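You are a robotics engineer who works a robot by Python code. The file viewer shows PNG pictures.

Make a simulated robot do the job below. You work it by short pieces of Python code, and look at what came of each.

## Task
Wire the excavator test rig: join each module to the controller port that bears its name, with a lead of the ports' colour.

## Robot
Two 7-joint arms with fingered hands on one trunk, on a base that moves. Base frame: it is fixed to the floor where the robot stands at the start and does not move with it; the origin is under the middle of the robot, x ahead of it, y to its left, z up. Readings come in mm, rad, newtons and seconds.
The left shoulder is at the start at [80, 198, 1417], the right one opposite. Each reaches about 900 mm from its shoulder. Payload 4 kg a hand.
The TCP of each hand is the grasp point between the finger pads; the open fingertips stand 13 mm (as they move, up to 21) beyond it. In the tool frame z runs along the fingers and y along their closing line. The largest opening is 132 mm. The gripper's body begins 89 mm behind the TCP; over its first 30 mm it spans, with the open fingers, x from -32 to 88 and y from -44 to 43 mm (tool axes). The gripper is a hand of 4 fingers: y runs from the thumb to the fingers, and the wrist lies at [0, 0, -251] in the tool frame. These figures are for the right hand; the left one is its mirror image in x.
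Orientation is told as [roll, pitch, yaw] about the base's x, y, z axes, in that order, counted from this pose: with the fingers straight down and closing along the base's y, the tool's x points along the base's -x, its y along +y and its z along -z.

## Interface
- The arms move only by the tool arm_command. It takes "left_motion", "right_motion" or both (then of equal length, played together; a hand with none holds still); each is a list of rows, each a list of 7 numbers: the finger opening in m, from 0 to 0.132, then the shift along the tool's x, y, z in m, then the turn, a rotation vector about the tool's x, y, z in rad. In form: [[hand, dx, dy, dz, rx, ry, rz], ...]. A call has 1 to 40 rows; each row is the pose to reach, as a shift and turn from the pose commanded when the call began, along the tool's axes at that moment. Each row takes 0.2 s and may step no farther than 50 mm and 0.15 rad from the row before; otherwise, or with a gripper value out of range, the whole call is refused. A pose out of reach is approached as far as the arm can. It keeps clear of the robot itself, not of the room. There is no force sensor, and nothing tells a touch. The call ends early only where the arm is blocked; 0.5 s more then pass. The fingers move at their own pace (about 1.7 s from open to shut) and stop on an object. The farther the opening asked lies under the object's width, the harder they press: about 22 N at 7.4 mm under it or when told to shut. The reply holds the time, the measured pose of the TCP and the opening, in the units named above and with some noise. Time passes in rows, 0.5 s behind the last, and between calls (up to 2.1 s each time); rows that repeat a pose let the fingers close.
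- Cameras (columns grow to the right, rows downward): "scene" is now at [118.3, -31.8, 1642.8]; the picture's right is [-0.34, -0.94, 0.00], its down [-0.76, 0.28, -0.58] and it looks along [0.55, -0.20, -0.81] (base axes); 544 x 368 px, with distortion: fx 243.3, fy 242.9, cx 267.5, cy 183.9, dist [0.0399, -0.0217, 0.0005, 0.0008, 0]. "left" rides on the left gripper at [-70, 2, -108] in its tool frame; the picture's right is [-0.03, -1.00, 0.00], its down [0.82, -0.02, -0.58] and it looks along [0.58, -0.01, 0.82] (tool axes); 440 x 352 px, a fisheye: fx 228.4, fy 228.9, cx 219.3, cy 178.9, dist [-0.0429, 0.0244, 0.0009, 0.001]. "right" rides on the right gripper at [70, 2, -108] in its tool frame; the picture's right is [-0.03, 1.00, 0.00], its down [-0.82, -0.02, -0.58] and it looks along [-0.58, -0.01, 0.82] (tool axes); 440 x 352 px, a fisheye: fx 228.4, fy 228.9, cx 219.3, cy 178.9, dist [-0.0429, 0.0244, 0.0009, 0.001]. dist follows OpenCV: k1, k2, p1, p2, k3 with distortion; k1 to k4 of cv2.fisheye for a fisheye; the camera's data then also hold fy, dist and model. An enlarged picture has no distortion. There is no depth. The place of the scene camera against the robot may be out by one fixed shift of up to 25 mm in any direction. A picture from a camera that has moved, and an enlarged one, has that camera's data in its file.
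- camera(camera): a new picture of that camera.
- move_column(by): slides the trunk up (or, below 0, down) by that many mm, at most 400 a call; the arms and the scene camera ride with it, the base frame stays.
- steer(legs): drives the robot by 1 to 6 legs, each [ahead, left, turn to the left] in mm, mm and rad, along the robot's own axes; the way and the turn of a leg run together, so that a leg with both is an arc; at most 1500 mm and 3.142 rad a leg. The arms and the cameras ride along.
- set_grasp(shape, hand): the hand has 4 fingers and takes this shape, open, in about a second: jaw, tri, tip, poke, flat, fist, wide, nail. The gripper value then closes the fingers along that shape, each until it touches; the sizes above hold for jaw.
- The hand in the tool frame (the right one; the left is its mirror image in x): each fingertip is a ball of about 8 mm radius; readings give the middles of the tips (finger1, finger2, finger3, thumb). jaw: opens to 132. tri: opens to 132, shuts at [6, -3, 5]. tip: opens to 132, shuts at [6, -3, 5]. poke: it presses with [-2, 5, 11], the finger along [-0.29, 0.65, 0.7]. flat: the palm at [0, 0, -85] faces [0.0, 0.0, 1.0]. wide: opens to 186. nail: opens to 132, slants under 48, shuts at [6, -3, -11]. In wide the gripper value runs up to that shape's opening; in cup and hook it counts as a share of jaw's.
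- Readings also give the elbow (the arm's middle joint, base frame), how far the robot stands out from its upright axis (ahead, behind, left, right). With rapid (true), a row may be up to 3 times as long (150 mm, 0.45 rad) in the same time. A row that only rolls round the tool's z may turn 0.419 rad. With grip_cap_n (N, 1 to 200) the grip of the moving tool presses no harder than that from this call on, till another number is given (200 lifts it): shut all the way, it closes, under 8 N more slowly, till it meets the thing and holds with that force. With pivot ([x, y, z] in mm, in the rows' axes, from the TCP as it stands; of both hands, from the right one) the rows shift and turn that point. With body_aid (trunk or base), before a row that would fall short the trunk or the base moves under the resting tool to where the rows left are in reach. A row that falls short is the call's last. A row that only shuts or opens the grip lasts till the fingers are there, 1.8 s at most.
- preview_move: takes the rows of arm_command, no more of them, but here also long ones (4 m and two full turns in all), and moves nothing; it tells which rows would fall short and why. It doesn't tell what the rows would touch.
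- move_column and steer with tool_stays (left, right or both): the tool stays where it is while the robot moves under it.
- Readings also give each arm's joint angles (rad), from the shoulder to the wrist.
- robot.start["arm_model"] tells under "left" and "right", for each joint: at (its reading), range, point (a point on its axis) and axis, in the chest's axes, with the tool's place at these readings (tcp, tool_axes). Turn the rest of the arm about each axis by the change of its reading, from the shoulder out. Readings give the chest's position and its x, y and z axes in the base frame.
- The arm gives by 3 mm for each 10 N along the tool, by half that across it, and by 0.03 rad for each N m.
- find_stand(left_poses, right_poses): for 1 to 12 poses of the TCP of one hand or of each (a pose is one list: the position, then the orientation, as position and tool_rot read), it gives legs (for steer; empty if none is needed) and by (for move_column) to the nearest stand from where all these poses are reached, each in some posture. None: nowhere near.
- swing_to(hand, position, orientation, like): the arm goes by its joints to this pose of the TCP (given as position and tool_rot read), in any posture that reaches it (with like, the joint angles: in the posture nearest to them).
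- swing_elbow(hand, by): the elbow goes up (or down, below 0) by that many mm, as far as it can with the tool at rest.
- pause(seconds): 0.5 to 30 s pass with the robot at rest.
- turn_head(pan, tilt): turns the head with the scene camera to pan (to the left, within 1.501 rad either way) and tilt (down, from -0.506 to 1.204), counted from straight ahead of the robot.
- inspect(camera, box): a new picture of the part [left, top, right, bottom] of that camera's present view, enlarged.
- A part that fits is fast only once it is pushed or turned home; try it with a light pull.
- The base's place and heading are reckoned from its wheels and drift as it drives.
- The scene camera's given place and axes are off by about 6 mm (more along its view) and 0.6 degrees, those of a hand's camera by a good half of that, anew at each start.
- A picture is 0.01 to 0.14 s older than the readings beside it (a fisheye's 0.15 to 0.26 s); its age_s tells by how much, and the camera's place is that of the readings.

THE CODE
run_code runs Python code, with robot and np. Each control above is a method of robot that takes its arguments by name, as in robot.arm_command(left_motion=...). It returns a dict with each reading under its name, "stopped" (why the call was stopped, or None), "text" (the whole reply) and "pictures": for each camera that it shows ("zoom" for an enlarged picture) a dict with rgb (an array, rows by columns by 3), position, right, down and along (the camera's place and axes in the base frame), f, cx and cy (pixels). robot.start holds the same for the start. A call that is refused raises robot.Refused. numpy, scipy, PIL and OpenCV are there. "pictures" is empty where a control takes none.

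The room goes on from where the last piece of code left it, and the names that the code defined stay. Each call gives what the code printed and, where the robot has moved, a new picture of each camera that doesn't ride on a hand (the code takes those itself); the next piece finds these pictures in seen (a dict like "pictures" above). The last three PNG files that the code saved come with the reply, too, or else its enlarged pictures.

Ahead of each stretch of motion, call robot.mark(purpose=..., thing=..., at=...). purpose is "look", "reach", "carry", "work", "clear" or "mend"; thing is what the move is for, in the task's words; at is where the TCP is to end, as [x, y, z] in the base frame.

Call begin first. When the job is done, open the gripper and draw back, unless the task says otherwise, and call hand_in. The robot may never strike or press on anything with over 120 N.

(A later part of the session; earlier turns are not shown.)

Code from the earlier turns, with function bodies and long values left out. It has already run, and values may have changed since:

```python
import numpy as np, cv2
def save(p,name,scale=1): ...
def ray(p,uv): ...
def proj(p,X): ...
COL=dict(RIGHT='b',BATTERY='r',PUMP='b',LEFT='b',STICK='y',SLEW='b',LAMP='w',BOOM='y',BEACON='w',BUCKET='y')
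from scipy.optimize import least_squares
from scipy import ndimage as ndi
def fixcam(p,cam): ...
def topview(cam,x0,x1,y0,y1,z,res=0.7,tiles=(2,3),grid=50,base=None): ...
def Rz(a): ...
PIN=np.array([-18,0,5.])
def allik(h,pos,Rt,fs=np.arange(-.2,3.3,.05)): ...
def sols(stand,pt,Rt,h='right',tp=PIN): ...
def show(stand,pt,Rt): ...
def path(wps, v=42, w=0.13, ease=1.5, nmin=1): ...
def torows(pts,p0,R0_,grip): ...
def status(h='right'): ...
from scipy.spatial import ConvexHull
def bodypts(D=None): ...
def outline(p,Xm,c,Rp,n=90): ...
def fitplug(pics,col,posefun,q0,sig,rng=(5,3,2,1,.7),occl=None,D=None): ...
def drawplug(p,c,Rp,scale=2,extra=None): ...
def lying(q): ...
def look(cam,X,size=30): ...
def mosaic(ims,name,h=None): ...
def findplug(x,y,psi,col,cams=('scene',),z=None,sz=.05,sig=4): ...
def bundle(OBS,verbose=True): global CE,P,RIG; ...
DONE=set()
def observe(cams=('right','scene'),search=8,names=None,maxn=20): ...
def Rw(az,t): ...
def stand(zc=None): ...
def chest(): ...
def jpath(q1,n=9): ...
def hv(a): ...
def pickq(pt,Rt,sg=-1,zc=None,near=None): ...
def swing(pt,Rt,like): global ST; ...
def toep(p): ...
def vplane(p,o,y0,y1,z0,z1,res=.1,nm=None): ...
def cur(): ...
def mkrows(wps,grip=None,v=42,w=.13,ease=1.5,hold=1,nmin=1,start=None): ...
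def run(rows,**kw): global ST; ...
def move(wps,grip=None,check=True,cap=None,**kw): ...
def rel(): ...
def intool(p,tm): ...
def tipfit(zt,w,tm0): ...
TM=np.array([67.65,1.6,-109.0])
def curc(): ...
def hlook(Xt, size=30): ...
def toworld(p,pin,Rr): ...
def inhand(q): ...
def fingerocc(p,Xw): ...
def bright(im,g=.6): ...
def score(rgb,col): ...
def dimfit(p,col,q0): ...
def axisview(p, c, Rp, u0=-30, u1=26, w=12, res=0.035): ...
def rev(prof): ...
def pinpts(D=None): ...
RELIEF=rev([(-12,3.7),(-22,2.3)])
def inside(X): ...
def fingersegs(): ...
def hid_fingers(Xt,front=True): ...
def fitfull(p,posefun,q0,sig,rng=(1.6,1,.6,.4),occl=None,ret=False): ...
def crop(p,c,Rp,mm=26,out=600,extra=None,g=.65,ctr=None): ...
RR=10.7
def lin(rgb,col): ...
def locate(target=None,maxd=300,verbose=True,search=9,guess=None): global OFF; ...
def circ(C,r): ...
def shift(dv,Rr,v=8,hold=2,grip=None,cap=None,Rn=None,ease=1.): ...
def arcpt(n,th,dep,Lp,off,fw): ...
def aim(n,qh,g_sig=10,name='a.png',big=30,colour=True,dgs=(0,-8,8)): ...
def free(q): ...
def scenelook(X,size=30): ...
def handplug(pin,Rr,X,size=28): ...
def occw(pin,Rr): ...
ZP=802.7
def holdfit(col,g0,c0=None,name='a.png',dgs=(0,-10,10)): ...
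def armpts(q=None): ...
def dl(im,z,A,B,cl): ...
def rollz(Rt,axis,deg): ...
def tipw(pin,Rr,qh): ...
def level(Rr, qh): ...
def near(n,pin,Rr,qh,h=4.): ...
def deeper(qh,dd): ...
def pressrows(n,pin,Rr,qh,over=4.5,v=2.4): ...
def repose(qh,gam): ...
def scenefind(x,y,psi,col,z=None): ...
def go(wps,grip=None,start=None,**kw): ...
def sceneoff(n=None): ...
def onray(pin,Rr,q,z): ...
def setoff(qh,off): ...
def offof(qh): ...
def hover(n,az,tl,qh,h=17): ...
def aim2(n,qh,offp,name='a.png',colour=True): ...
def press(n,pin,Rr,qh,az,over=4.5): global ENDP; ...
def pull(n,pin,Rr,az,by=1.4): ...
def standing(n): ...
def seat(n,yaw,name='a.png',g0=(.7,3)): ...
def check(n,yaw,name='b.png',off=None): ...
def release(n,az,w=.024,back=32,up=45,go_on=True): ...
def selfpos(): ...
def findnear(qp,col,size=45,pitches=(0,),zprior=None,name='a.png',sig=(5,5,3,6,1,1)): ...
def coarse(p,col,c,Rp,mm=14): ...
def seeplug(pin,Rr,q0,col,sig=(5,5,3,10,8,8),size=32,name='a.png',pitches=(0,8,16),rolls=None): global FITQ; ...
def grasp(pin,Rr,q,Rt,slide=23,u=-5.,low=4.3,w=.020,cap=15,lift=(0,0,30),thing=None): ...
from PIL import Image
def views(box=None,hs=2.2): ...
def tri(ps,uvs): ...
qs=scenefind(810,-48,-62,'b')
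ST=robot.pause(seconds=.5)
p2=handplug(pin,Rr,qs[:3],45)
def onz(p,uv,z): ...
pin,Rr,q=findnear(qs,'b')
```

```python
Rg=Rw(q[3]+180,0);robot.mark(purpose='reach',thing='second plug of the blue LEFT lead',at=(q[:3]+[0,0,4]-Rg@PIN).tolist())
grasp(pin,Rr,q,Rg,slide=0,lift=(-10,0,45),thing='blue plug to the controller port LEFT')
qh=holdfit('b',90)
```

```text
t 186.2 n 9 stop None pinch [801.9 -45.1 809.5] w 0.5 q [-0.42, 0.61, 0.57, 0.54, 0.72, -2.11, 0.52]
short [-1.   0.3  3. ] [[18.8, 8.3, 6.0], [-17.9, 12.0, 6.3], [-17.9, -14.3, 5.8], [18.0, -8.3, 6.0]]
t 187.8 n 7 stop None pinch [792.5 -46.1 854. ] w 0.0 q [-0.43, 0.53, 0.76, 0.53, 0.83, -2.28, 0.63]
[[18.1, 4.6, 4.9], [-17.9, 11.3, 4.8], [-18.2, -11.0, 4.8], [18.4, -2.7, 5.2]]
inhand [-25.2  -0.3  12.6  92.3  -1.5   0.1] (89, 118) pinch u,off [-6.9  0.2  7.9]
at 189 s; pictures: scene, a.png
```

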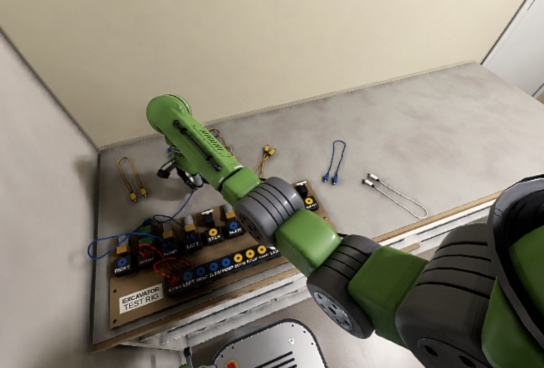

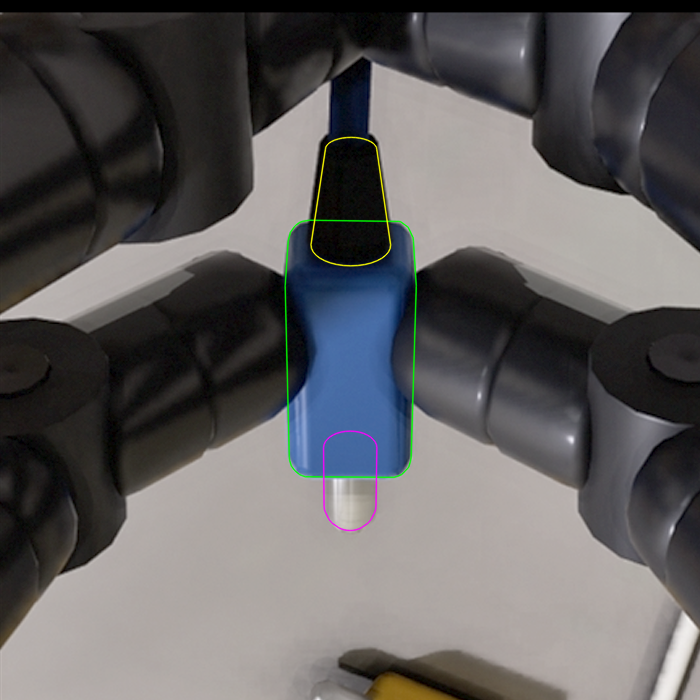

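```python
n='cLEFT';az=64;qh=setoff(qh,6.2);hov,Rt=hover(n,az,78,qh);hov=hov-np.array([3,0,-2])
wps=[((760,-30,915),Rw(110,12)),((680,5,955),Rw(92,38)),((585,40,935),Rw(72,66)),(hov+[2,-3,22],Rt),(hov,Rt)]
robot.mark(purpose='carry',thing='blue plug to the controller port LEFT',at=(hov-Rt@PIN).tolist())
go(wps,0,v=30,hold=2)
pin,Rr,qh=aim2(n,qh,6.2);views(None)
```

```text
t 193.8 n 18 stop None pinch [535.3  74.5 874.2] w 0.0 q [-0.46, -1.08, 1.04, 1.62, 1.49, -0.91, 0.46]
inhand [-21.8  -0.3   8.6  93.3  -0.7   0.1] (108, 117) pinch u,off [-3.6  0.3  3.8] | axis [-0.11 -0.24 -0.96] tilt 15.2 tip-port [-3.3 -0.7 22.7] pinch-port [-2.2  1.4 46. ] OFF [ 1.9  0.3 -2.4]
  blended off 5.4 tip-port [-2.7  0.4 21.3]
at 199 s; pictures: scene, a.png, h.png
```

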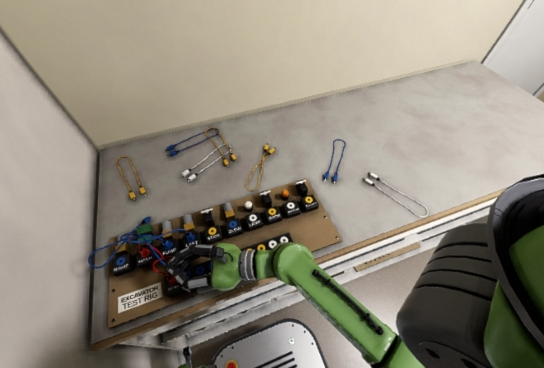

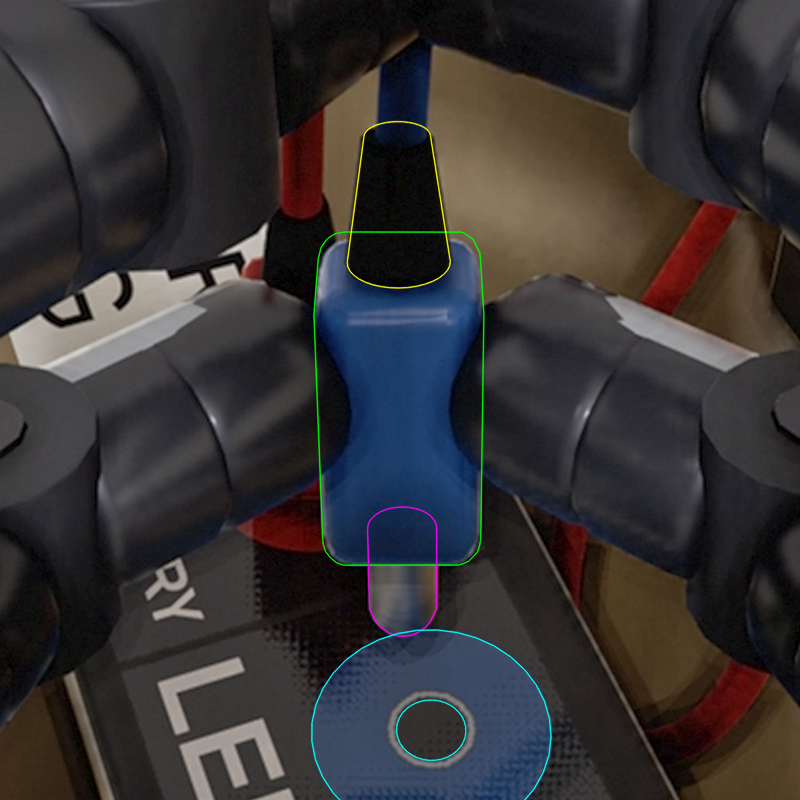

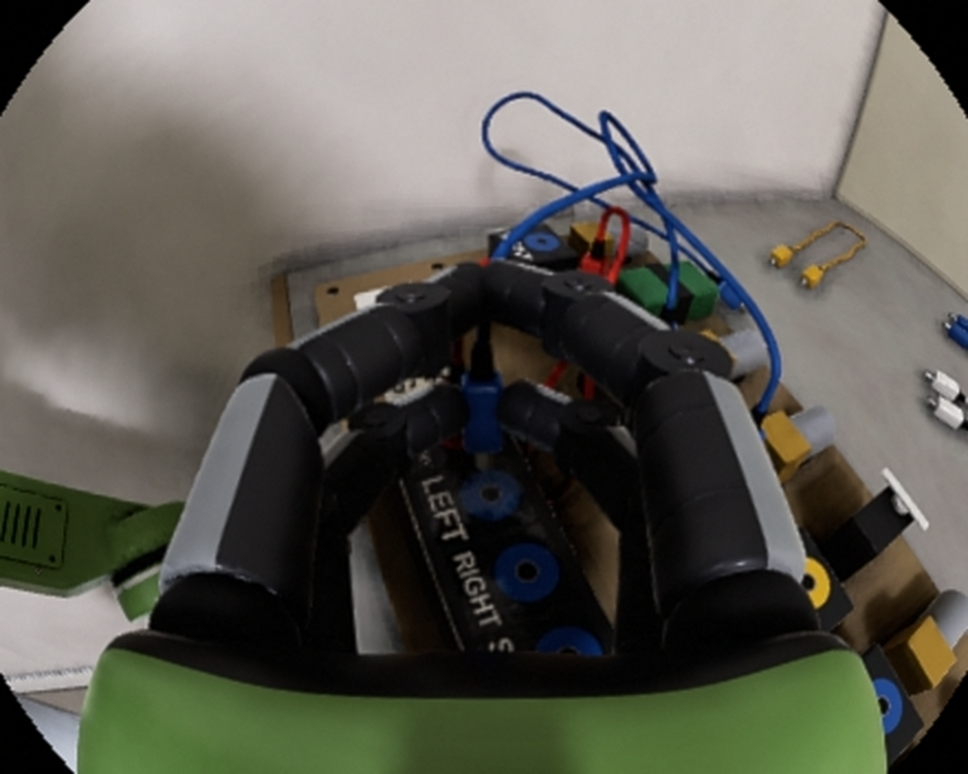

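```python
near(n,pin,Rr,qh)
pin,Rr,qh=aim2(n,qh,5.4,colour=False)
```

```text
t 203.3 n 6 stop None pinch [541.9  75.  857.2] w 0.0 q [-0.44, -0.97, 0.91, 1.64, 1.5, -0.92, 0.46]
inhand [-21.9  -0.7   8.6  93.7  -2.4   0.9] (105, 116) pinch u,off [-3.6  0.6  3.9] | axis [-0.14 -0.23 -0.96] tilt 15.6 tip-port [-0.2 -0.7  4.6] pinch-port [ 1.9  1.  28. ] OFF [ 3.3  1.3 -1.3]
  blended off 4.9 tip-port [ 0.1 -0.   3.7]
at 203 s; pictures: scene, a.png
```

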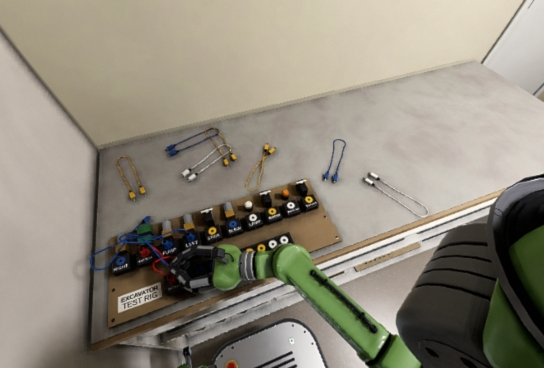

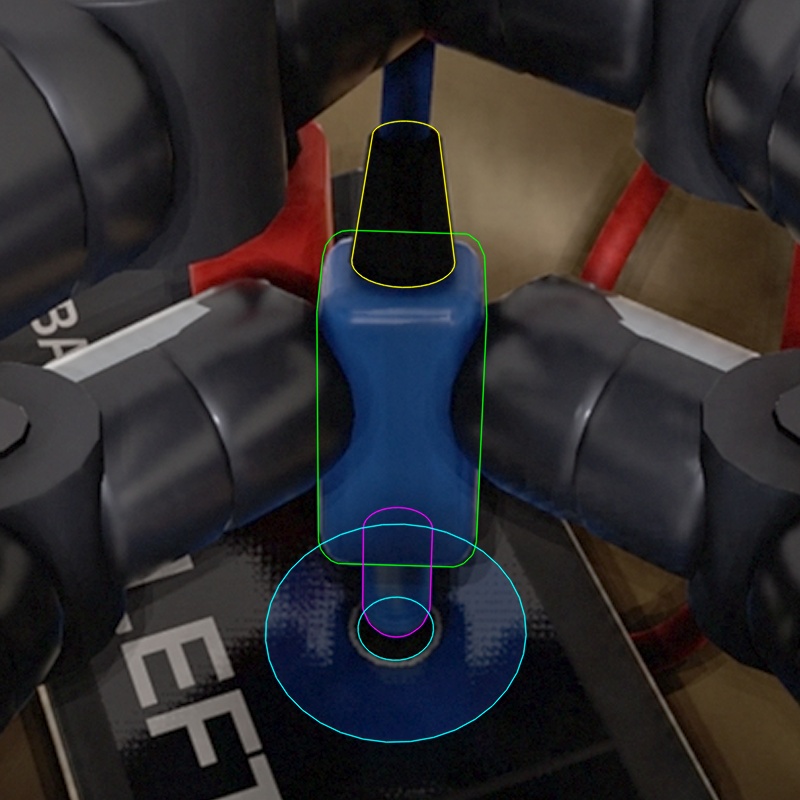

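```python
robot.mark(purpose='work',thing='blue plug into the controller port LEFT',at=(P[n]+[-2,-4,17]-Rr@PIN).tolist())
g,pin,Rr=press(n,pin,Rr,qh,az,over=5.5)
```

```text
t 205.6 n 11 stop None pinch [538.7  68.5 847.1] w 0.0 q [-0.42, -0.96, 0.87, 1.63, 1.56, -0.94, 0.39]
seat gap 1.07 [62.4 -3.3  2. ] (74, 106) pinch-port [-0.8 -3.9 17.2]
short of command [0.8 0.7 5.5] [[18.1, 4.6, 4.9], [-18.6, 10.5, 4.5], [-18.2, -11.0, 4.8], [17.6, -1.3, 4.9]]
at 207 s; pictures: scene, a.png
```

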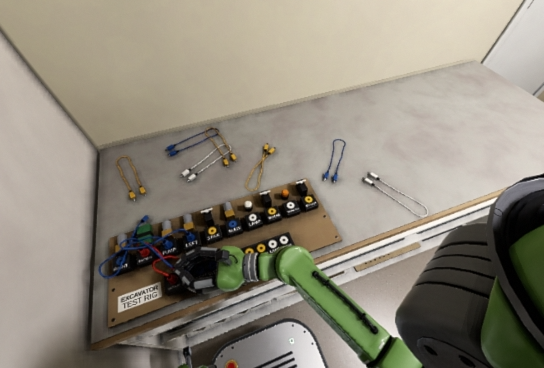

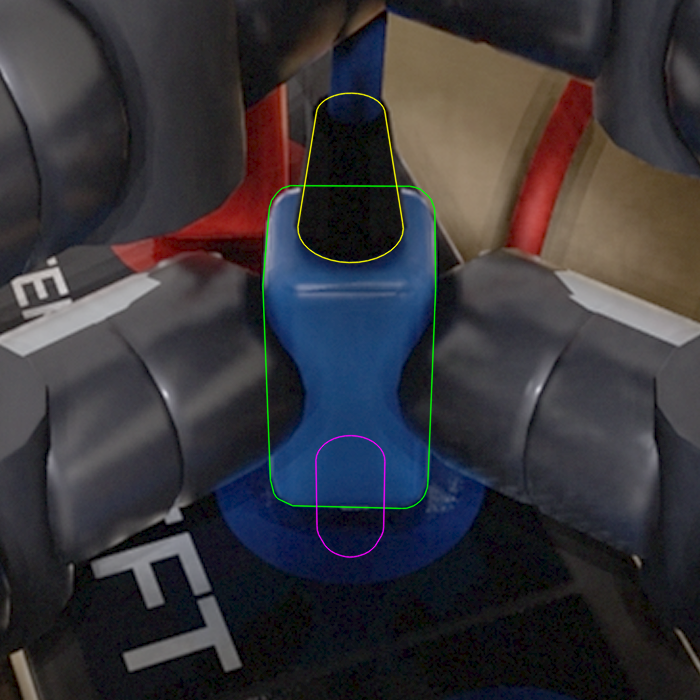

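```python
g=pull(n,pin,Rr,az,by=2.2)
```

```text
t 208.1 n 6 stop None pinch [538.   70.1 848.6] w 0.0 q [-0.42, -0.97, 0.88, 1.64, 1.54, -0.94, 0.41]
seat gap 1.03 [62.5 -3.3  1.8] (79, 105) pinch-port [-1.  -3.9 17.9]
pull mm 1.48 hand rose 0.72
at 208 s; pictures: scene, b.png
```

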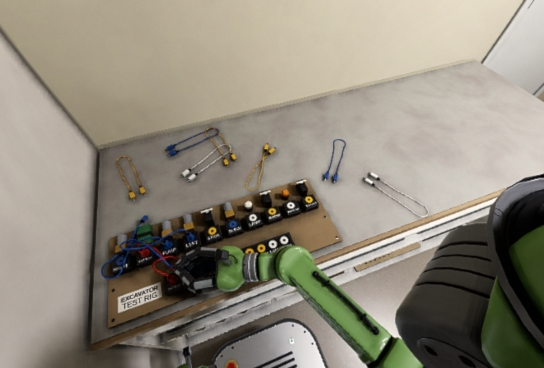

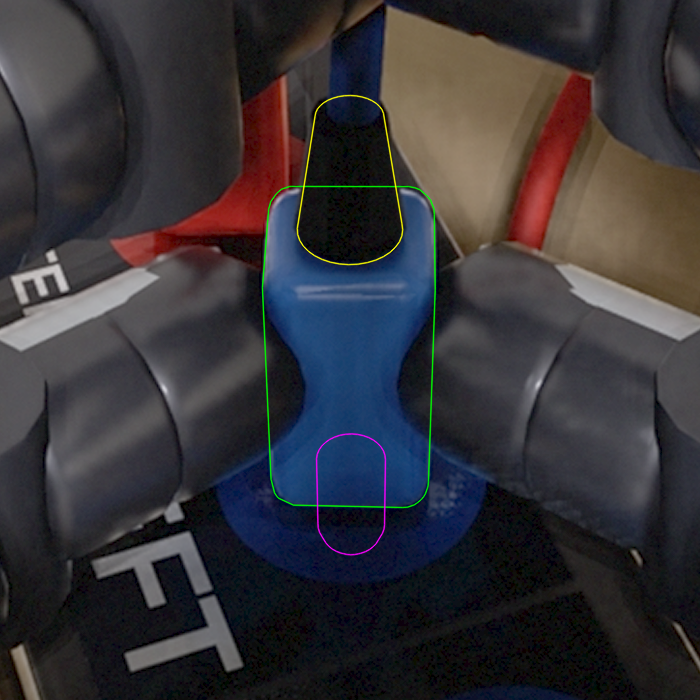

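```python
DONE.add(n);g=release(n,az)
z=robot.inspect(camera='scene',box=[75,185,235,300])['pictures']['zoom'];Image.fromarray(np.asarray(z['rgb'])).resize((1100,750),Image.LANCZOS).save('z.png');views(None)
```

```text
t 209.3 n 2 stop None pinch [536.7  69.1 846.6] w 23.7 q [-0.42, -0.97, 0.88, 1.64, 1.54, -0.94, 0.42]
seat gap 1.52 [62.2 -1.9  1.2] (113, 142) pinch-port [-1.4 -4.  17.4]
t 210.9 n 4 stop None pinch [523.7  41.  898.8] w 23.7 q [-0.29, -1.01, 0.8, 1.92, 1.52, -1.14, 0.63]
at 211 s; pictures: scene, b.png, z.png, h.png
```

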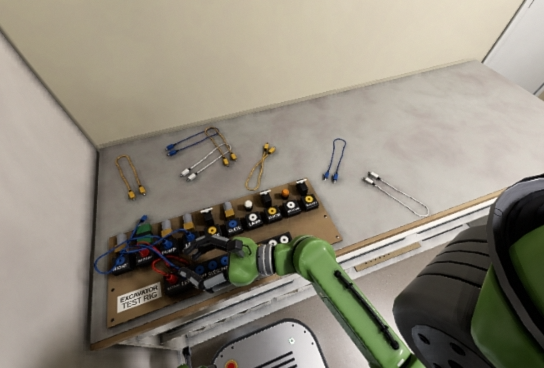

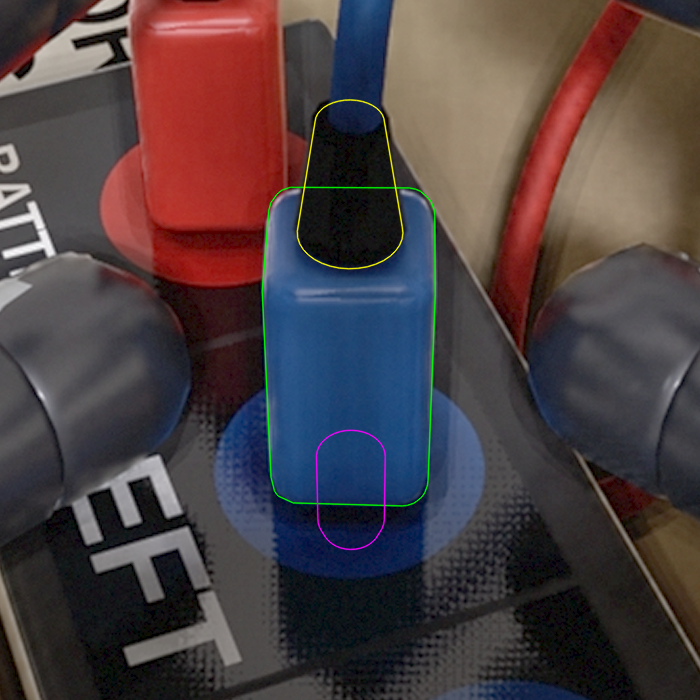

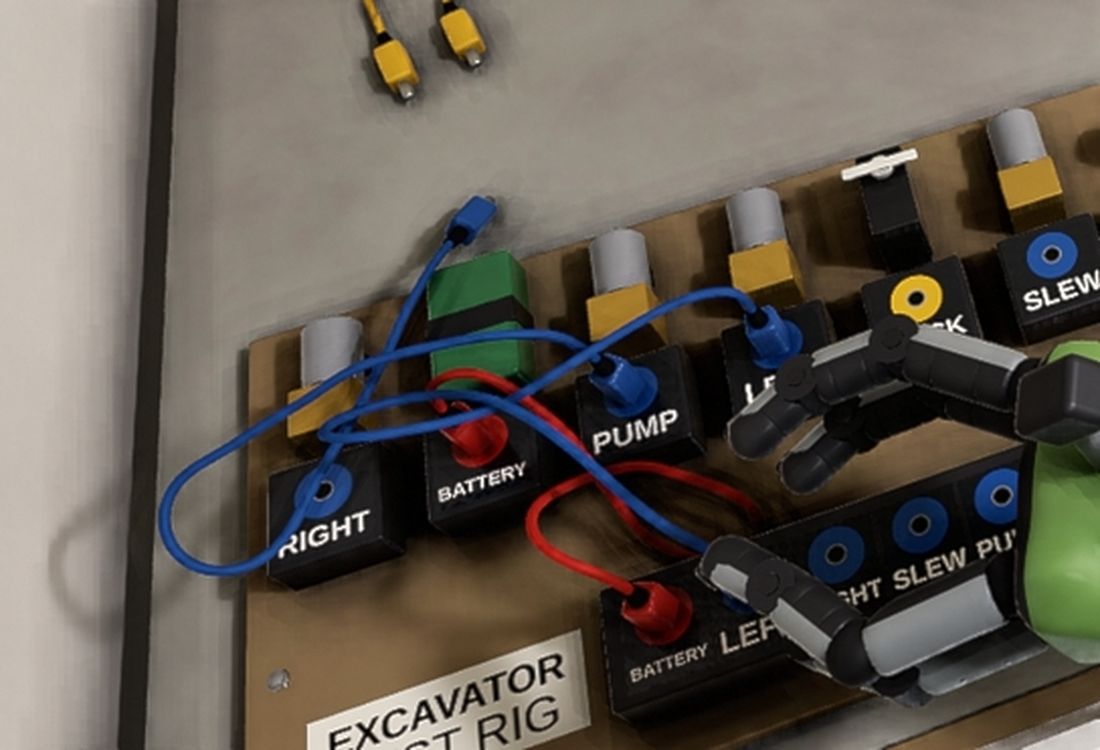

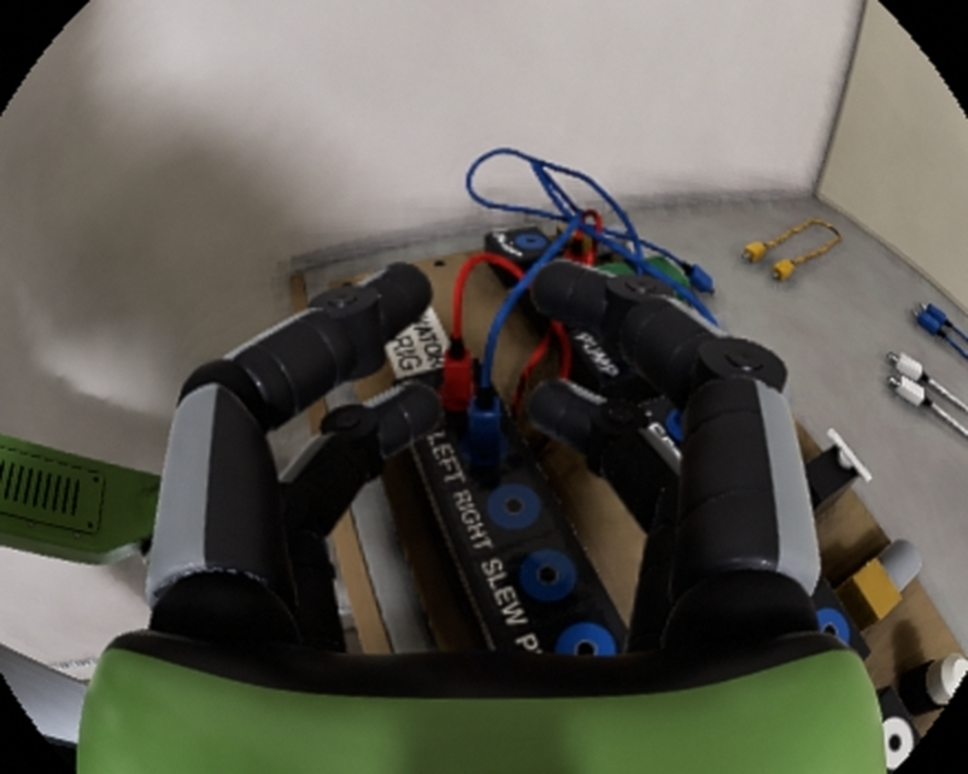

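```python
zs=fixcam(robot.inspect(camera='scene',box=[85,205,195,290])['pictures']['zoom'],'scene')
pin,Rr=locate(verbose=True)
zh=toworld(intool(robot.inspect(camera='right',box=[190,50,340,170])['pictures']['zoom'],TM),pin,Rr)
Image.fromarray(np.asarray(zs['rgb'])).resize((1088,742),Image.LANCZOS).save('z.png');Image.fromarray(np.asarray(zh['rgb'])).resize((880,880),Image.LANCZOS).save('h.png')
for nn,yw in[('mLEFT',175),('mPUMP',60),('mBATTERY',60),('cBATTERY',60)]:
    try:check(nn,yw,name=None)
    except Exception as e:print(nn,e)
```

```text
loc off [ 1.6  0.3 -6.6] rot [-0.04 -0.01  0.01] inl 144/144 {'cRIGHT': 72, 'cSLEW': 72}
mLEFT off [0.75 0.06 0.  ] gap 0.78 [172.9  -1.1  -0.4] (112, 128)
mPUMP off [0.77 0.22 0.  ] gap 1.68 [45.8 -2.3 -0.5] (115, 136)
mBATTERY off [0.77 0.22 0.  ] gap 0.75 [35.6 -0.3 -0.3] (79, 141)
cBATTERY off [0.7 0.1 0. ] gap 1.26 [64.8 -2.1 -0.3] (117, 133)
at 211 s; pictures: z.png, h.png
```

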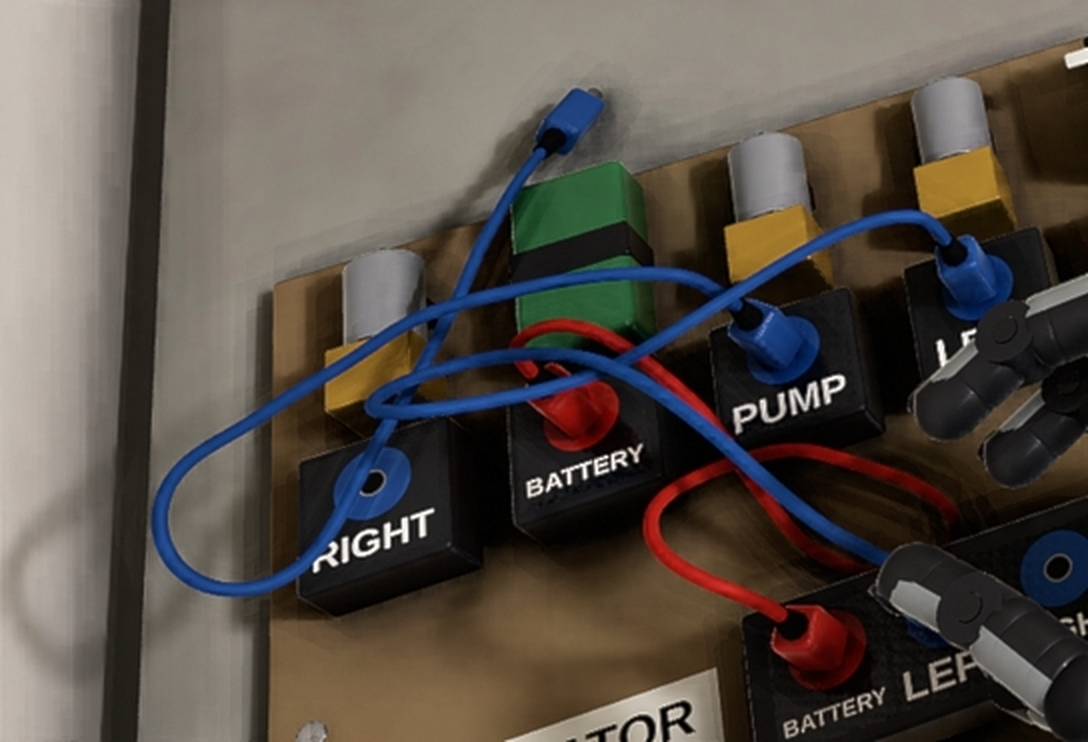

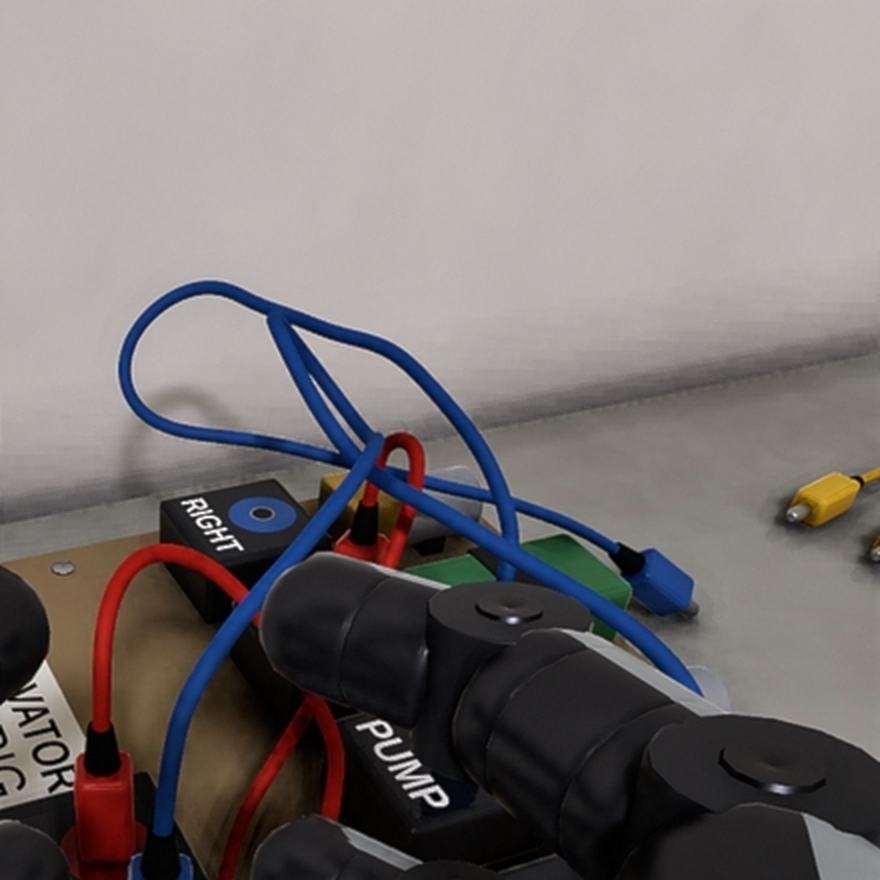

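```python
YAW={'mLEFT':175,'mPUMP':46,'mBATTERY':36,'cBATTERY':65,'cLEFT':62}
def ownring(p,n,qst,oc=None):
    S_=ndi.gaussian_filter(lin(p['rgb'],COL[n[1:]]),.8);th=np.linspace(0,2*np.pi,120,endpoint=False);e=np.c_[np.cos(th),np.sin(th),0*th];C=P[n].copy()
    c,Rp=standing(n)(qst);hull=proj(p,np.r_[bodypts(),RELIEF]@Rp.T+c);hull=hull[ConvexHull(hull).vertices].astype(np.float32);k=p['f']/np.linalg.norm(C-p['position'])
    for w in(1.5,.8,.5):
        rs=np.arange(RR-w-.4,RR+w+.4,.04);X=C+e[:,None]*rs[None,:,None];uv=proj(p,X.reshape(-1,3)).reshape(120,-1,2)
        pr=ndi.map_coordinates(S_,[uv[...,1],uv[...,0]],order=1,mode='nearest');g=-np.gradient(ndi.gaussian_filter1d(pr,2,axis=1),axis=1);j=g.argmax(1)
        ok=(pr[:,0]-pr[:,-1]>12)&(j>1)&(j<len(rs)-2)&np.array([cv2.pointPolygonTest(hull,tuple(map(float,u)),True)<-.8*k for u in uv[:,len(rs)//2]])
        if oc:ok&=~oc(C+e*RR)
        if ok.sum()<15:return None,0
        Xe=X[np.arange(120),j][ok][:,:2]
        C[:2]=least_squares(lambda c:np.linalg.norm(Xe-c,axis=1)-RR,C[:2],loss='cauchy',f_scale=.15).x
    return C-P[n],int((abs(np.linalg.norm(Xe-C[:2],axis=1)-RR)<.2).sum())
def gapfit(n,pin=None,Rr=None,cam='right'):
    if cam=='right':p=handplug(pin,Rr,P[n]+[0,0,13],28);oc=occw(pin,Rr)
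    else:p=dict(look('scene',P[n]+[0,0,13],28));oc=None
    q=np.array([.8,YAW[n],0,0.])
    for it in range(2):
        off,m=ownring(p,n,q,oc)
        if off is not None:p=dict(p);p['position']=p['position']-off
        q=max([fitfull(p,standing(n),[g,YAW[n],tx,0],[4,6,3,3],rng=(1.6,1.1,.7,.45),occl=oc) for g in(.5,2.2) for tx in(0,-2.5)],key=lambda o:o[1]);o=q;q=o[0]
    v=p['position']-P[n];print(n,cam,'gap %.2f'%q[0],q[1:].round(1),o[1:],'ring pts',m,'elev %.0f dist %.0f'%(np.degrees(np.arcsin(v[2]/np.linalg.norm(v))),np.linalg.norm(v)))
    return crop(p,*standing(n)(q),out=500,g=.55,extra=[circ(P[n],RR)])
ims=[gapfit(nn,pin,Rr) for nn in('cLEFT','cBATTERY')]+[gapfit(nn,cam='scene') for nn in('mLEFT','mPUMP','mBATTERY','cBATTERY')]
save(np.vstack([np.hstack(ims[:3]),np.hstack(ims[3:])]),'a.png')
```

```text
cLEFT right gap 0.98 [63.  -2.3  1.8] (126, 142) ring pts 90 elev 53 dist 217
cBATTERY right gap 0.59 [63.5 -1.4  0.8] (102, 146) ring pts 39 elev 47 dist 237
mLEFT scene gap 0.23 [173.6  -0.9  -0.2] (116, 130) ring pts 73 elev 61 dist 703
mPUMP scene gap 1.29 [44.9 -2.2 -0.3] (122, 138) ring pts 88 elev 60 dist 714
mBATTERY scene gap 0.56 [33.1  0.2 -0.4] (93, 140) ring pts 86 elev 58 dist 730
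cBATTERY scene gap 0.80 [64.6 -1.8  0.2] (128, 133) ring pts 86 elev 66 dist 677
at 211 s; pictures: a.png
```

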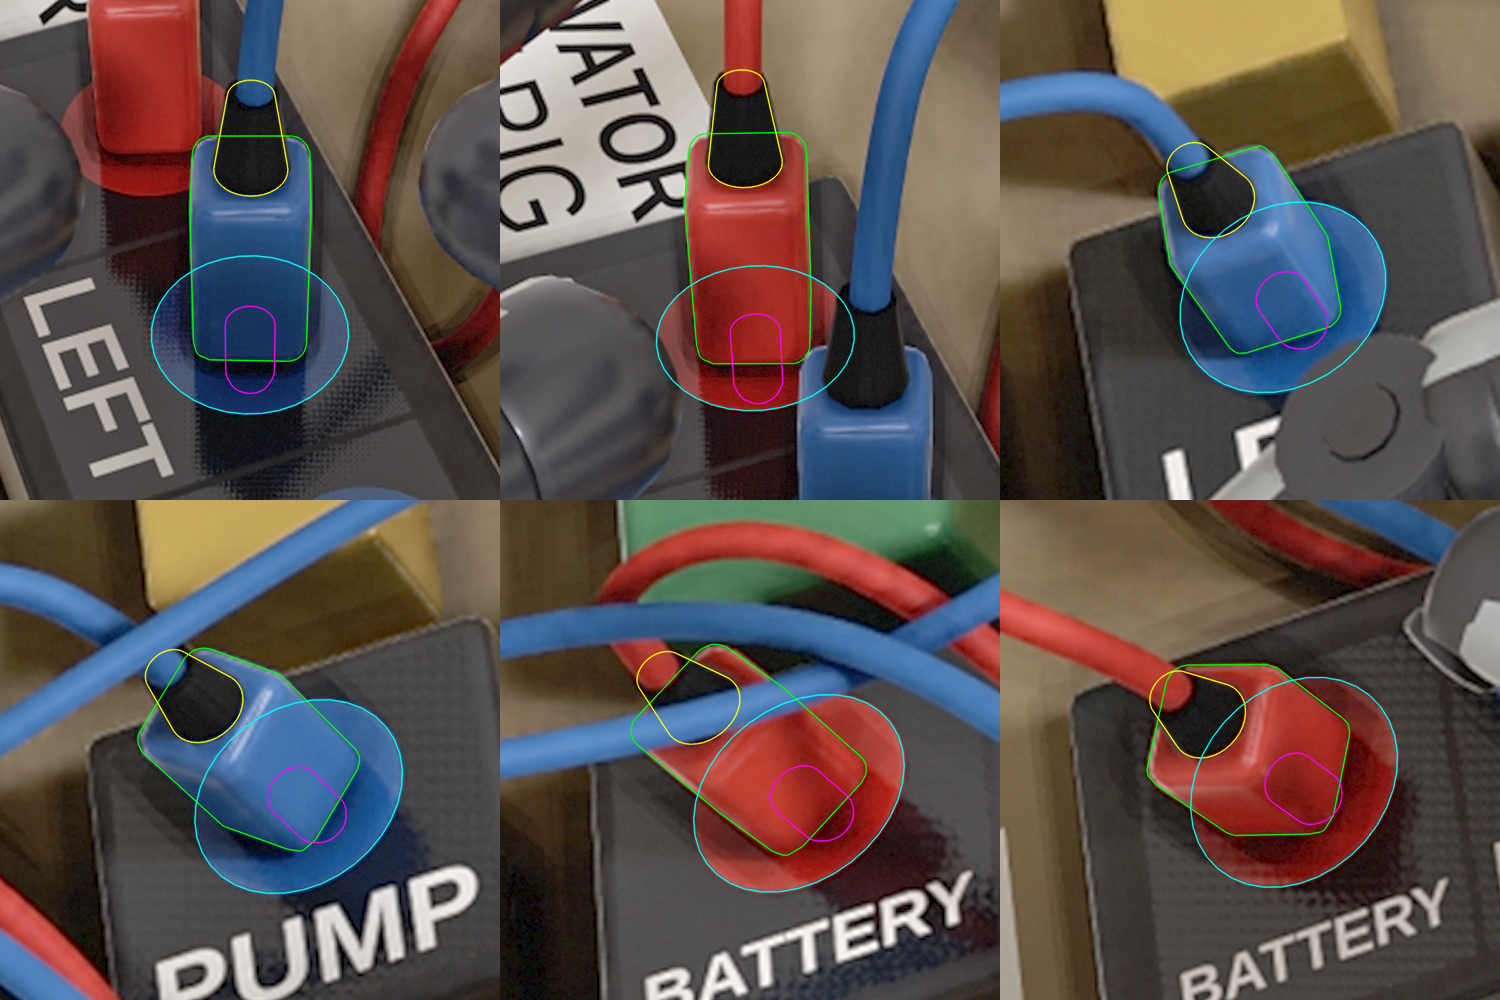

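```python
def polytri(pa,A,pb,B,sa=2.,sb=2.):
    # for each point of A (picture pa) the nearest-ray match on the polyline B (picture pb)
    B=np.array(B,float)/sb;Bd=np.concatenate([np.linspace(B[i],B[i+1],25) for i in range(len(B)-1)]);db=ray(pb,Bd);db/=np.linalg.norm(db,axis=1)[:,None];out=[]
    for uv in np.array(A,float)/sa:
        da=ray(pa,uv[None])[0];da/=np.linalg.norm(da);nrm=np.cross(da,db);dist=abs(nrm@(pb['position']-pa['position']))/np.linalg.norm(nrm,axis=1);j=dist.argmin()
        X,_=tri([pa,pb],[uv,Bd[j]]);out.append(X);print(X.round(),round(dist[j],1))
    return np.array(out)
print('B1 lower');L1=polytri(zs,[(540,155),(480,260),(430,355),(385,430),(345,510),(300,570),(230,590)],zh,[(620,552),(520,505),(430,482),(340,458),(250,440),(170,430),(130,400),(122,370)])
print('B1 upper');L2=polytri(zs,[(165,490),(250,425),(350,360),(440,308),(560,280),(660,273)],zh,[(125,350),(160,302),(215,286),(280,314),(380,345),(440,400),(490,470),(510,530)])
print('B3 apex');print(tri([zs,zh],[(372/2,407/2),(275/2,315/2)]))
print('red top');print(tri([zs,zh],[(530/2,333/2),(402/2,440/2)]))
topview('scene',560,900,-600,-250,ZP,0.5,(2,2))[0].save('t.png')
```

```text
B1 lower
[740. 156. 823.] 0.6
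[696. 172. 844.] 0.1
[666. 186. 854.] 0.4
[645. 198. 859.] 0.4
[624. 209. 863.] 0.1
[610. 220. 868.] 0.1
[609. 234. 875.] 0.0
B1 upper
[635. 240. 890.] 0.2
[642. 217. 892.] 0.3
[650. 191. 893.] 0.1
[657. 168. 890.] 0.2
[653. 138. 886.] 0.1
[649. 115. 877.] 0.0
B3 apex
(array([626.57, 182.94, 903.68]), [array([-0.1,  0.8]), array([ 0.8, -0.3])])
red top
(array([642.44, 148.98, 883.42]), [array([ 0.1, -0.4]), array([-0.4,  0.1])])
at 211 s; pictures: t.png
```

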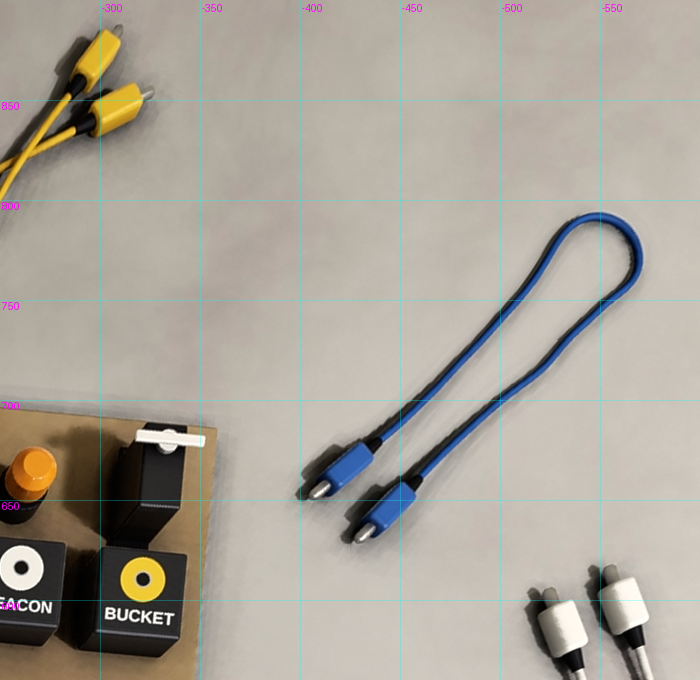

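```python
qs=scenefind(664,-421,130,'b');qs2=scenefind(641,-443,130,'b')
c,Rp=free(qs);d=Rp[:,0];Rg=Rw(qs[3]+180,0);pre=c-30*d+[0,0,30]
keys=[('pre',pre,Rg),('lift',np.array([690,-420,1000.]),Rw(-30,30)),('high',np.array([720,-380,1160.]),Rw(-10,70)),('mid',np.array([740,-100,1160.]),Rw(5,75)),('lay',np.array([745,60,1130.]),Rw(10,75)),('over',np.array([680,190,1000.]),Rw(8,75)),('front',np.array([570,208,878.]),Rw(4,76)),('hov',P['mRIGHT']+[-5,0,42],Rw(4,76)),('home',P['mRIGHT']+[-5,0,12],Rw(4,76)),('b',np.array([790,60,807.]),Rw(105,0)),('cR',P['cRIGHT']+[0,0,20],Rw(64,78))]
for zc in(1230,1150):
    print(zc)
    for nm,pt,R_ in keys:print(nm.ljust(6),show(stand(zc),pt,R_))
print(ST['right_joint angles'],[j['range'] for j in robot.start['arm_model']['right']['joints']] if 'joints' in robot.start['arm_model']['right'] else robot.start['arm_model']['right'].keys())
```

```text
scene plug [ 665.4 -421.9  802.7  129.8    0.1    0.1] (120, 159)
scene plug [ 645.2 -443.4  802.7  135.2    0.1    0.6] (135, 157)
1230
pre     0.51 [0.4, 0.2, 1.0, 0.7, 2.3, 2.4, -2.1]         0.29 [0.4, 0.2, 1.2, 0.4, 0.8, -2.2, 2.7]        
lift    0.36 [0.3, -0.1, 1.3, 1.2, 2.2, 2.4, -2.4]        0.36 [0.3, -0.1, 1.3, 1.2, 0.9, -2.4, 2.6]       
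high    0.22 [0.4, 0.4, 0.3, 2.3, 2.6, 2.2, -2.4]         0.64 [0.4, -0.1, 1.0, 1.9, 0.9, -1.9, 2.1]       
mid     0.54 [-0.4, -0.1, 0.8, 2.0, 2.3, 1.8, -2.1]       0.62 [-0.4, -0.2, 1.0, 1.9, 0.3, -1.8, 2.2]      
lay     0.75 [-0.8, 0.1, 0.7, 1.8, 2.1, 1.6, -1.8]        0.66 [-0.8, 0.1, 0.7, 1.8, -0.1, -1.6, 2.3]      
over    0.68 [-1.2, -0.1, 0.9, 1.2, 1.7, 1.4, -1.1]       0.23 [-1.2, 0.2, 0.2, 1.7, -0.5, -1.5, 2.8]      
front   0.40 [-1.5, -0.3, 1.2, 0.6, 1.4, 1.6, -0.5]       0.31 [-1.5, -0.3, 1.3, 0.5, -0.9, -1.5, -2.7]    
hov     0.56 [-1.3, -0.1, 1.1, 0.6, 1.4, 1.4, -0.5]       0.26 [-1.3, -0.2, 1.3, 0.3, -1.0, -1.3, -2.7]    
home    0.56 [-1.3, -0.1, 0.9, 0.7, 1.4, 1.3, -0.4]       0.31 [-1.3, -0.1, 1.1, 0.4, -1.0, -1.3, -2.7]    
b       0.27 [-0.6, 1.0, 0.1, 0.5, 2.5, 2.0, 2.7]         0.50 [-0.6, 1.0, 0.1, 0.5, 0.6, -2.0, 0.9]       
cR      0.09 [-0.3, -1.0, 1.0, 1.5, -2.1, 1.1, 2.9]       0.44 [-0.3, -0.7, 0.4, 1.9, 1.6, -1.2, 0.6]      
1150
pre     0.31 [0.4, 0.3, 1.2, 0.5, 2.1, 2.5, -2.2]         0.16 [0.4, 0.3, 1.4, 0.2, 0.9, -2.4, 2.8]        
lift    0.13 [0.3, -0.0, 1.5, 1.0, 2.0, 2.6, -2.6]        0.13 [0.3, -0.0, 1.5, 1.0, 1.0, -2.6, 2.7]       
high    0.36 [0.4, 0.5, 0.7, 2.0, 2.5, 2.5, -2.6]         0.54 [0.4, 0.2, 1.0, 1.8, 1.2, -2.3, 2.4]        
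mid     0.64 [-0.4, 0.1, 1.0, 1.9, 2.2, 2.1, -2.2]        0.64 [-0.4, 0.1, 1.0, 1.9, 0.5, -2.1, 2.3]       
lay     0.82 [-0.8, 0.3, 0.8, 1.7, 2.0, 1.9, -2.0]        0.66 [-0.8, 0.2, 0.9, 1.6, 0.0, -1.8, 2.3]       
over    0.68 [-1.2, 0.1, 0.8, 1.4, 1.7, 1.6, -1.4]        0.34 [-1.2, 0.3, 0.4, 1.7, -0.4, -1.7, 2.7]      
front   0.40 [-1.5, -0.3, 1.1, 1.0, 1.4, 1.7, -0.8]       0.15 [-1.5, -0.4, 1.5, 0.6, -0.8, -1.6, -2.9]    
hov     0.56 [-1.3, -0.2, 1.1, 0.9, 1.5, 1.5, -0.8]       0.11 [-1.3, -0.2, 1.5, 0.3, -0.9, -1.4, -2.9]    
home    0.56 [-1.3, -0.1, 1.0, 0.9, 1.5, 1.4, -0.7]       0.16 [-1.3, -0.2, 1.4, 0.3, -0.9, -1.4, -2.8]    
b       0.47 [-0.6, 1.0, 0.0, 0.8, 2.3, 2.4, 2.5]         0.54 [-0.6, 0.9, 0.3, 0.6, 0.8, -2.3, 1.0]       
cR      0.07 [-0.3, -0.6, 0.3, 2.3, -2.4, 1.3, -2.9]      0.41 [-0.3, -0.7, 0.5, 2.1, 1.5, -1.3, 0.9]      
[-0.293, -1.011, 0.805, 1.925, 1.525, -1.145, 0.628] dict_keys(['at', 'range', 'point', 'axis', 'slides', 'tcp', 'tool_axes'])
at 211 s; pictures: 1223_zoom.png, 1225_zoom.png
```

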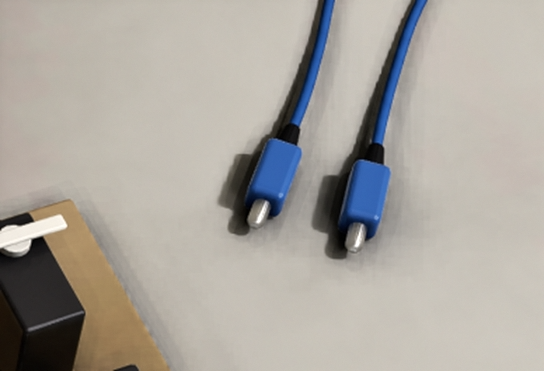

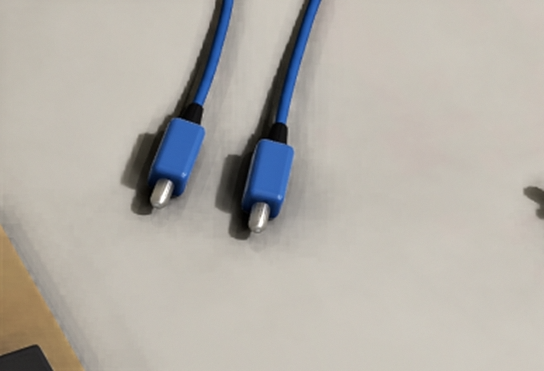

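```python
tgt=pre+[0,0,55];q1=pickq(tgt,Rg,1,near=np.array(ST['right_joint angles']));print(q1.round(2));jpath(q1,11);print(robot.start['arm_model']['right']['range'])
```

```text
[ 0.41  0.25  1.23  0.42  2.2   2.44 -2.14]
[519.  42. 900.] z [0.43, 0.88, -0.2] wrist [ 410. -180.  970.] elbow [ 109. -240.  960.]
[634.  -5. 947.] z [0.7, 0.71, 0.02] wrist [ 452. -186.  961.] elbow [ 148. -225.  945.]
[729. -93. 983.] z [0.9, 0.41, 0.17] wrist [ 495. -198.  958.] elbow [ 189. -215.  937.]
[ 792. -205.  999.] z [0.98, 0.05, 0.21] wrist [ 538. -216.  962.] elbow [ 232. -212.  936.]
[ 821. -323.  992.] z [0.94, -0.32, 0.14] wrist [ 578. -240.  973.] elbow [ 274. -214.  940.]
[ 817. -424.  965.] z [0.8, -0.6, -0.03] wrist [ 614. -269.  989.] elbow [ 313. -222.  951.]
[ 791. -496.  926.] z [0.59, -0.76, -0.27] wrist [ 645. -302. 1011.] elbow [ 349. -235.  968.]
[ 754. -529.  888.] z [0.36, -0.77, -0.53] wrist [ 670. -339. 1039.] elbow [ 379. -252.  990.]
[ 719. -526.  863.] z [0.17, -0.62, -0.77] wrist [ 686. -379. 1071.] elbow [ 404. -271. 1016.]
[ 694. -493.  860.] z [0.04, -0.34, -0.94] wrist [ 695. -419. 1106.] elbow [ 422. -293. 1046.]
[ 685. -445.  888.] z [0.0, -0.0, -1.0] wrist [ 696. -459. 1144.] elbow [ 433. -314. 1079.]
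[[-1.8675, 1.8675], [-1.15192, 2.16421], [-0.45379, 1.65806], [0.03491, 2.56563], [-2.86234, 2.86234], [-2.86234, 2.86234], [-3.00197, 3.00197]]
at 211 s; pictures: none, as the robot has not moved
```

```python
robot.mark(purpose='reach',thing='blue lead for RIGHT',at=(pre-Rg@PIN).tolist())
tgt=pre+[0,0,40];swing(tgt,Rg,pickq(tgt,Rg,1,near=q1))
go([(pre,Rg)],.020,v=20,hold=2)
pin,Rr,q=findnear(qs,'b');print(q.round(1),pin.round(1));views(None,1.6)
```

```text
t 216.3 stop None right [697.1, -458.2, 878.5] [0.0, 0.001, 2.267] w 23.7 q [0.407, 0.215, 1.215, 0.471, 2.199, 2.443, -2.138]
t 217.6 n 6 stop None pinch [ 683.7 -444.5  831.7] w 19.5 q [0.41, 0.19, 1.11, 0.54, 2.28, 2.33, -2.06]
plug [ 662.4 -419.1  803.1  129.9    1.2    0.5] (117, 147)
height over plug: by size 29.0, by reading 28.4
[ 662.6 -419.4  803.5  129.9    1.2    0.5] [ 684.6 -445.2  832.1]
at 218 s; pictures: scene, a.png, h.png
```

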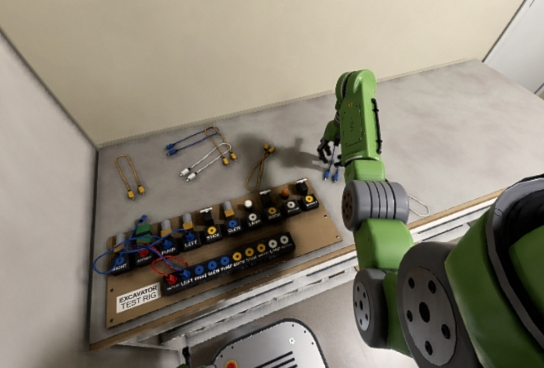

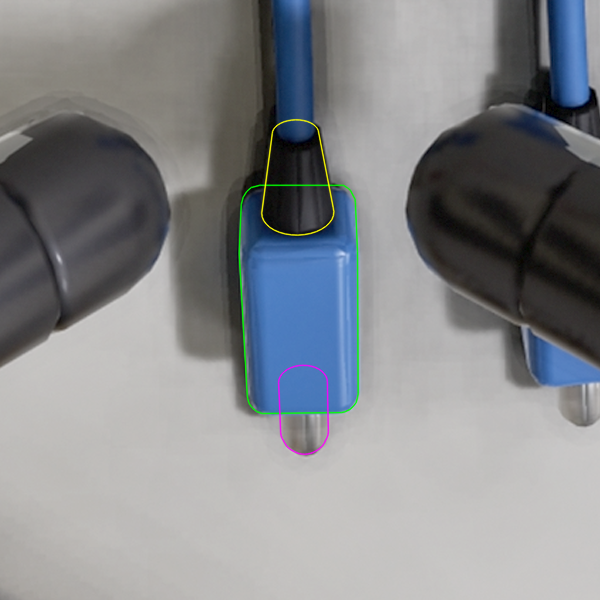

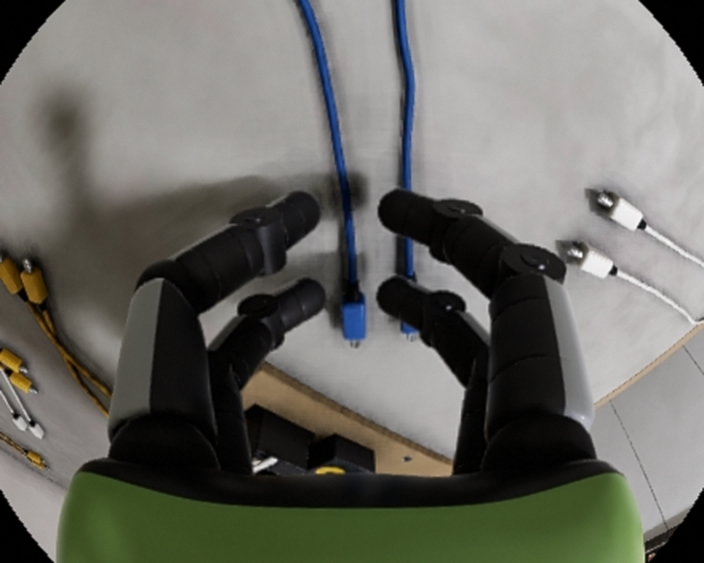

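```python
Rg=Rw(q[3]+180,0);robot.mark(purpose='reach',thing='first plug of the blue RIGHT lead',at=(q[:3]+[0,0,4]-Rg@PIN).tolist())
grasp(pin,Rr,q,Rg,lift=(8,0,45),thing='blue plug to the RIGHT module')
qh=holdfit('b',90)
```

```text
t 220.9 n 9 stop None pinch [ 664.7 -423.1  810.7] w 0.1 q [0.39, 0.03, 1.16, 0.64, 2.28, 2.32, -2.03]
short [-0.2 -0.6  3.2] [[17.4, 6.0, 6.5], [-17.8, 12.1, 5.3], [-17.5, -10.8, 5.0], [18.1, -4.6, 5.5]]
t 222.6 n 7 stop None pinch [ 672.9 -422.2  853.9] w 0.1 q [0.38, 0.09, 1.25, 0.56, 2.2, 2.44, -2.1]
[[17.7, 5.6, 6.8], [-17.9, 12.7, 4.0], [-18.6, -10.0, 5.1], [17.9, -1.7, 5.6]]
inhand [-25.6   0.6  11.7  94.1  -1.1   0.4] (99, 117) pinch u,off [-7.  -0.7  7.2]
at 223 s; pictures: scene, a.png
```

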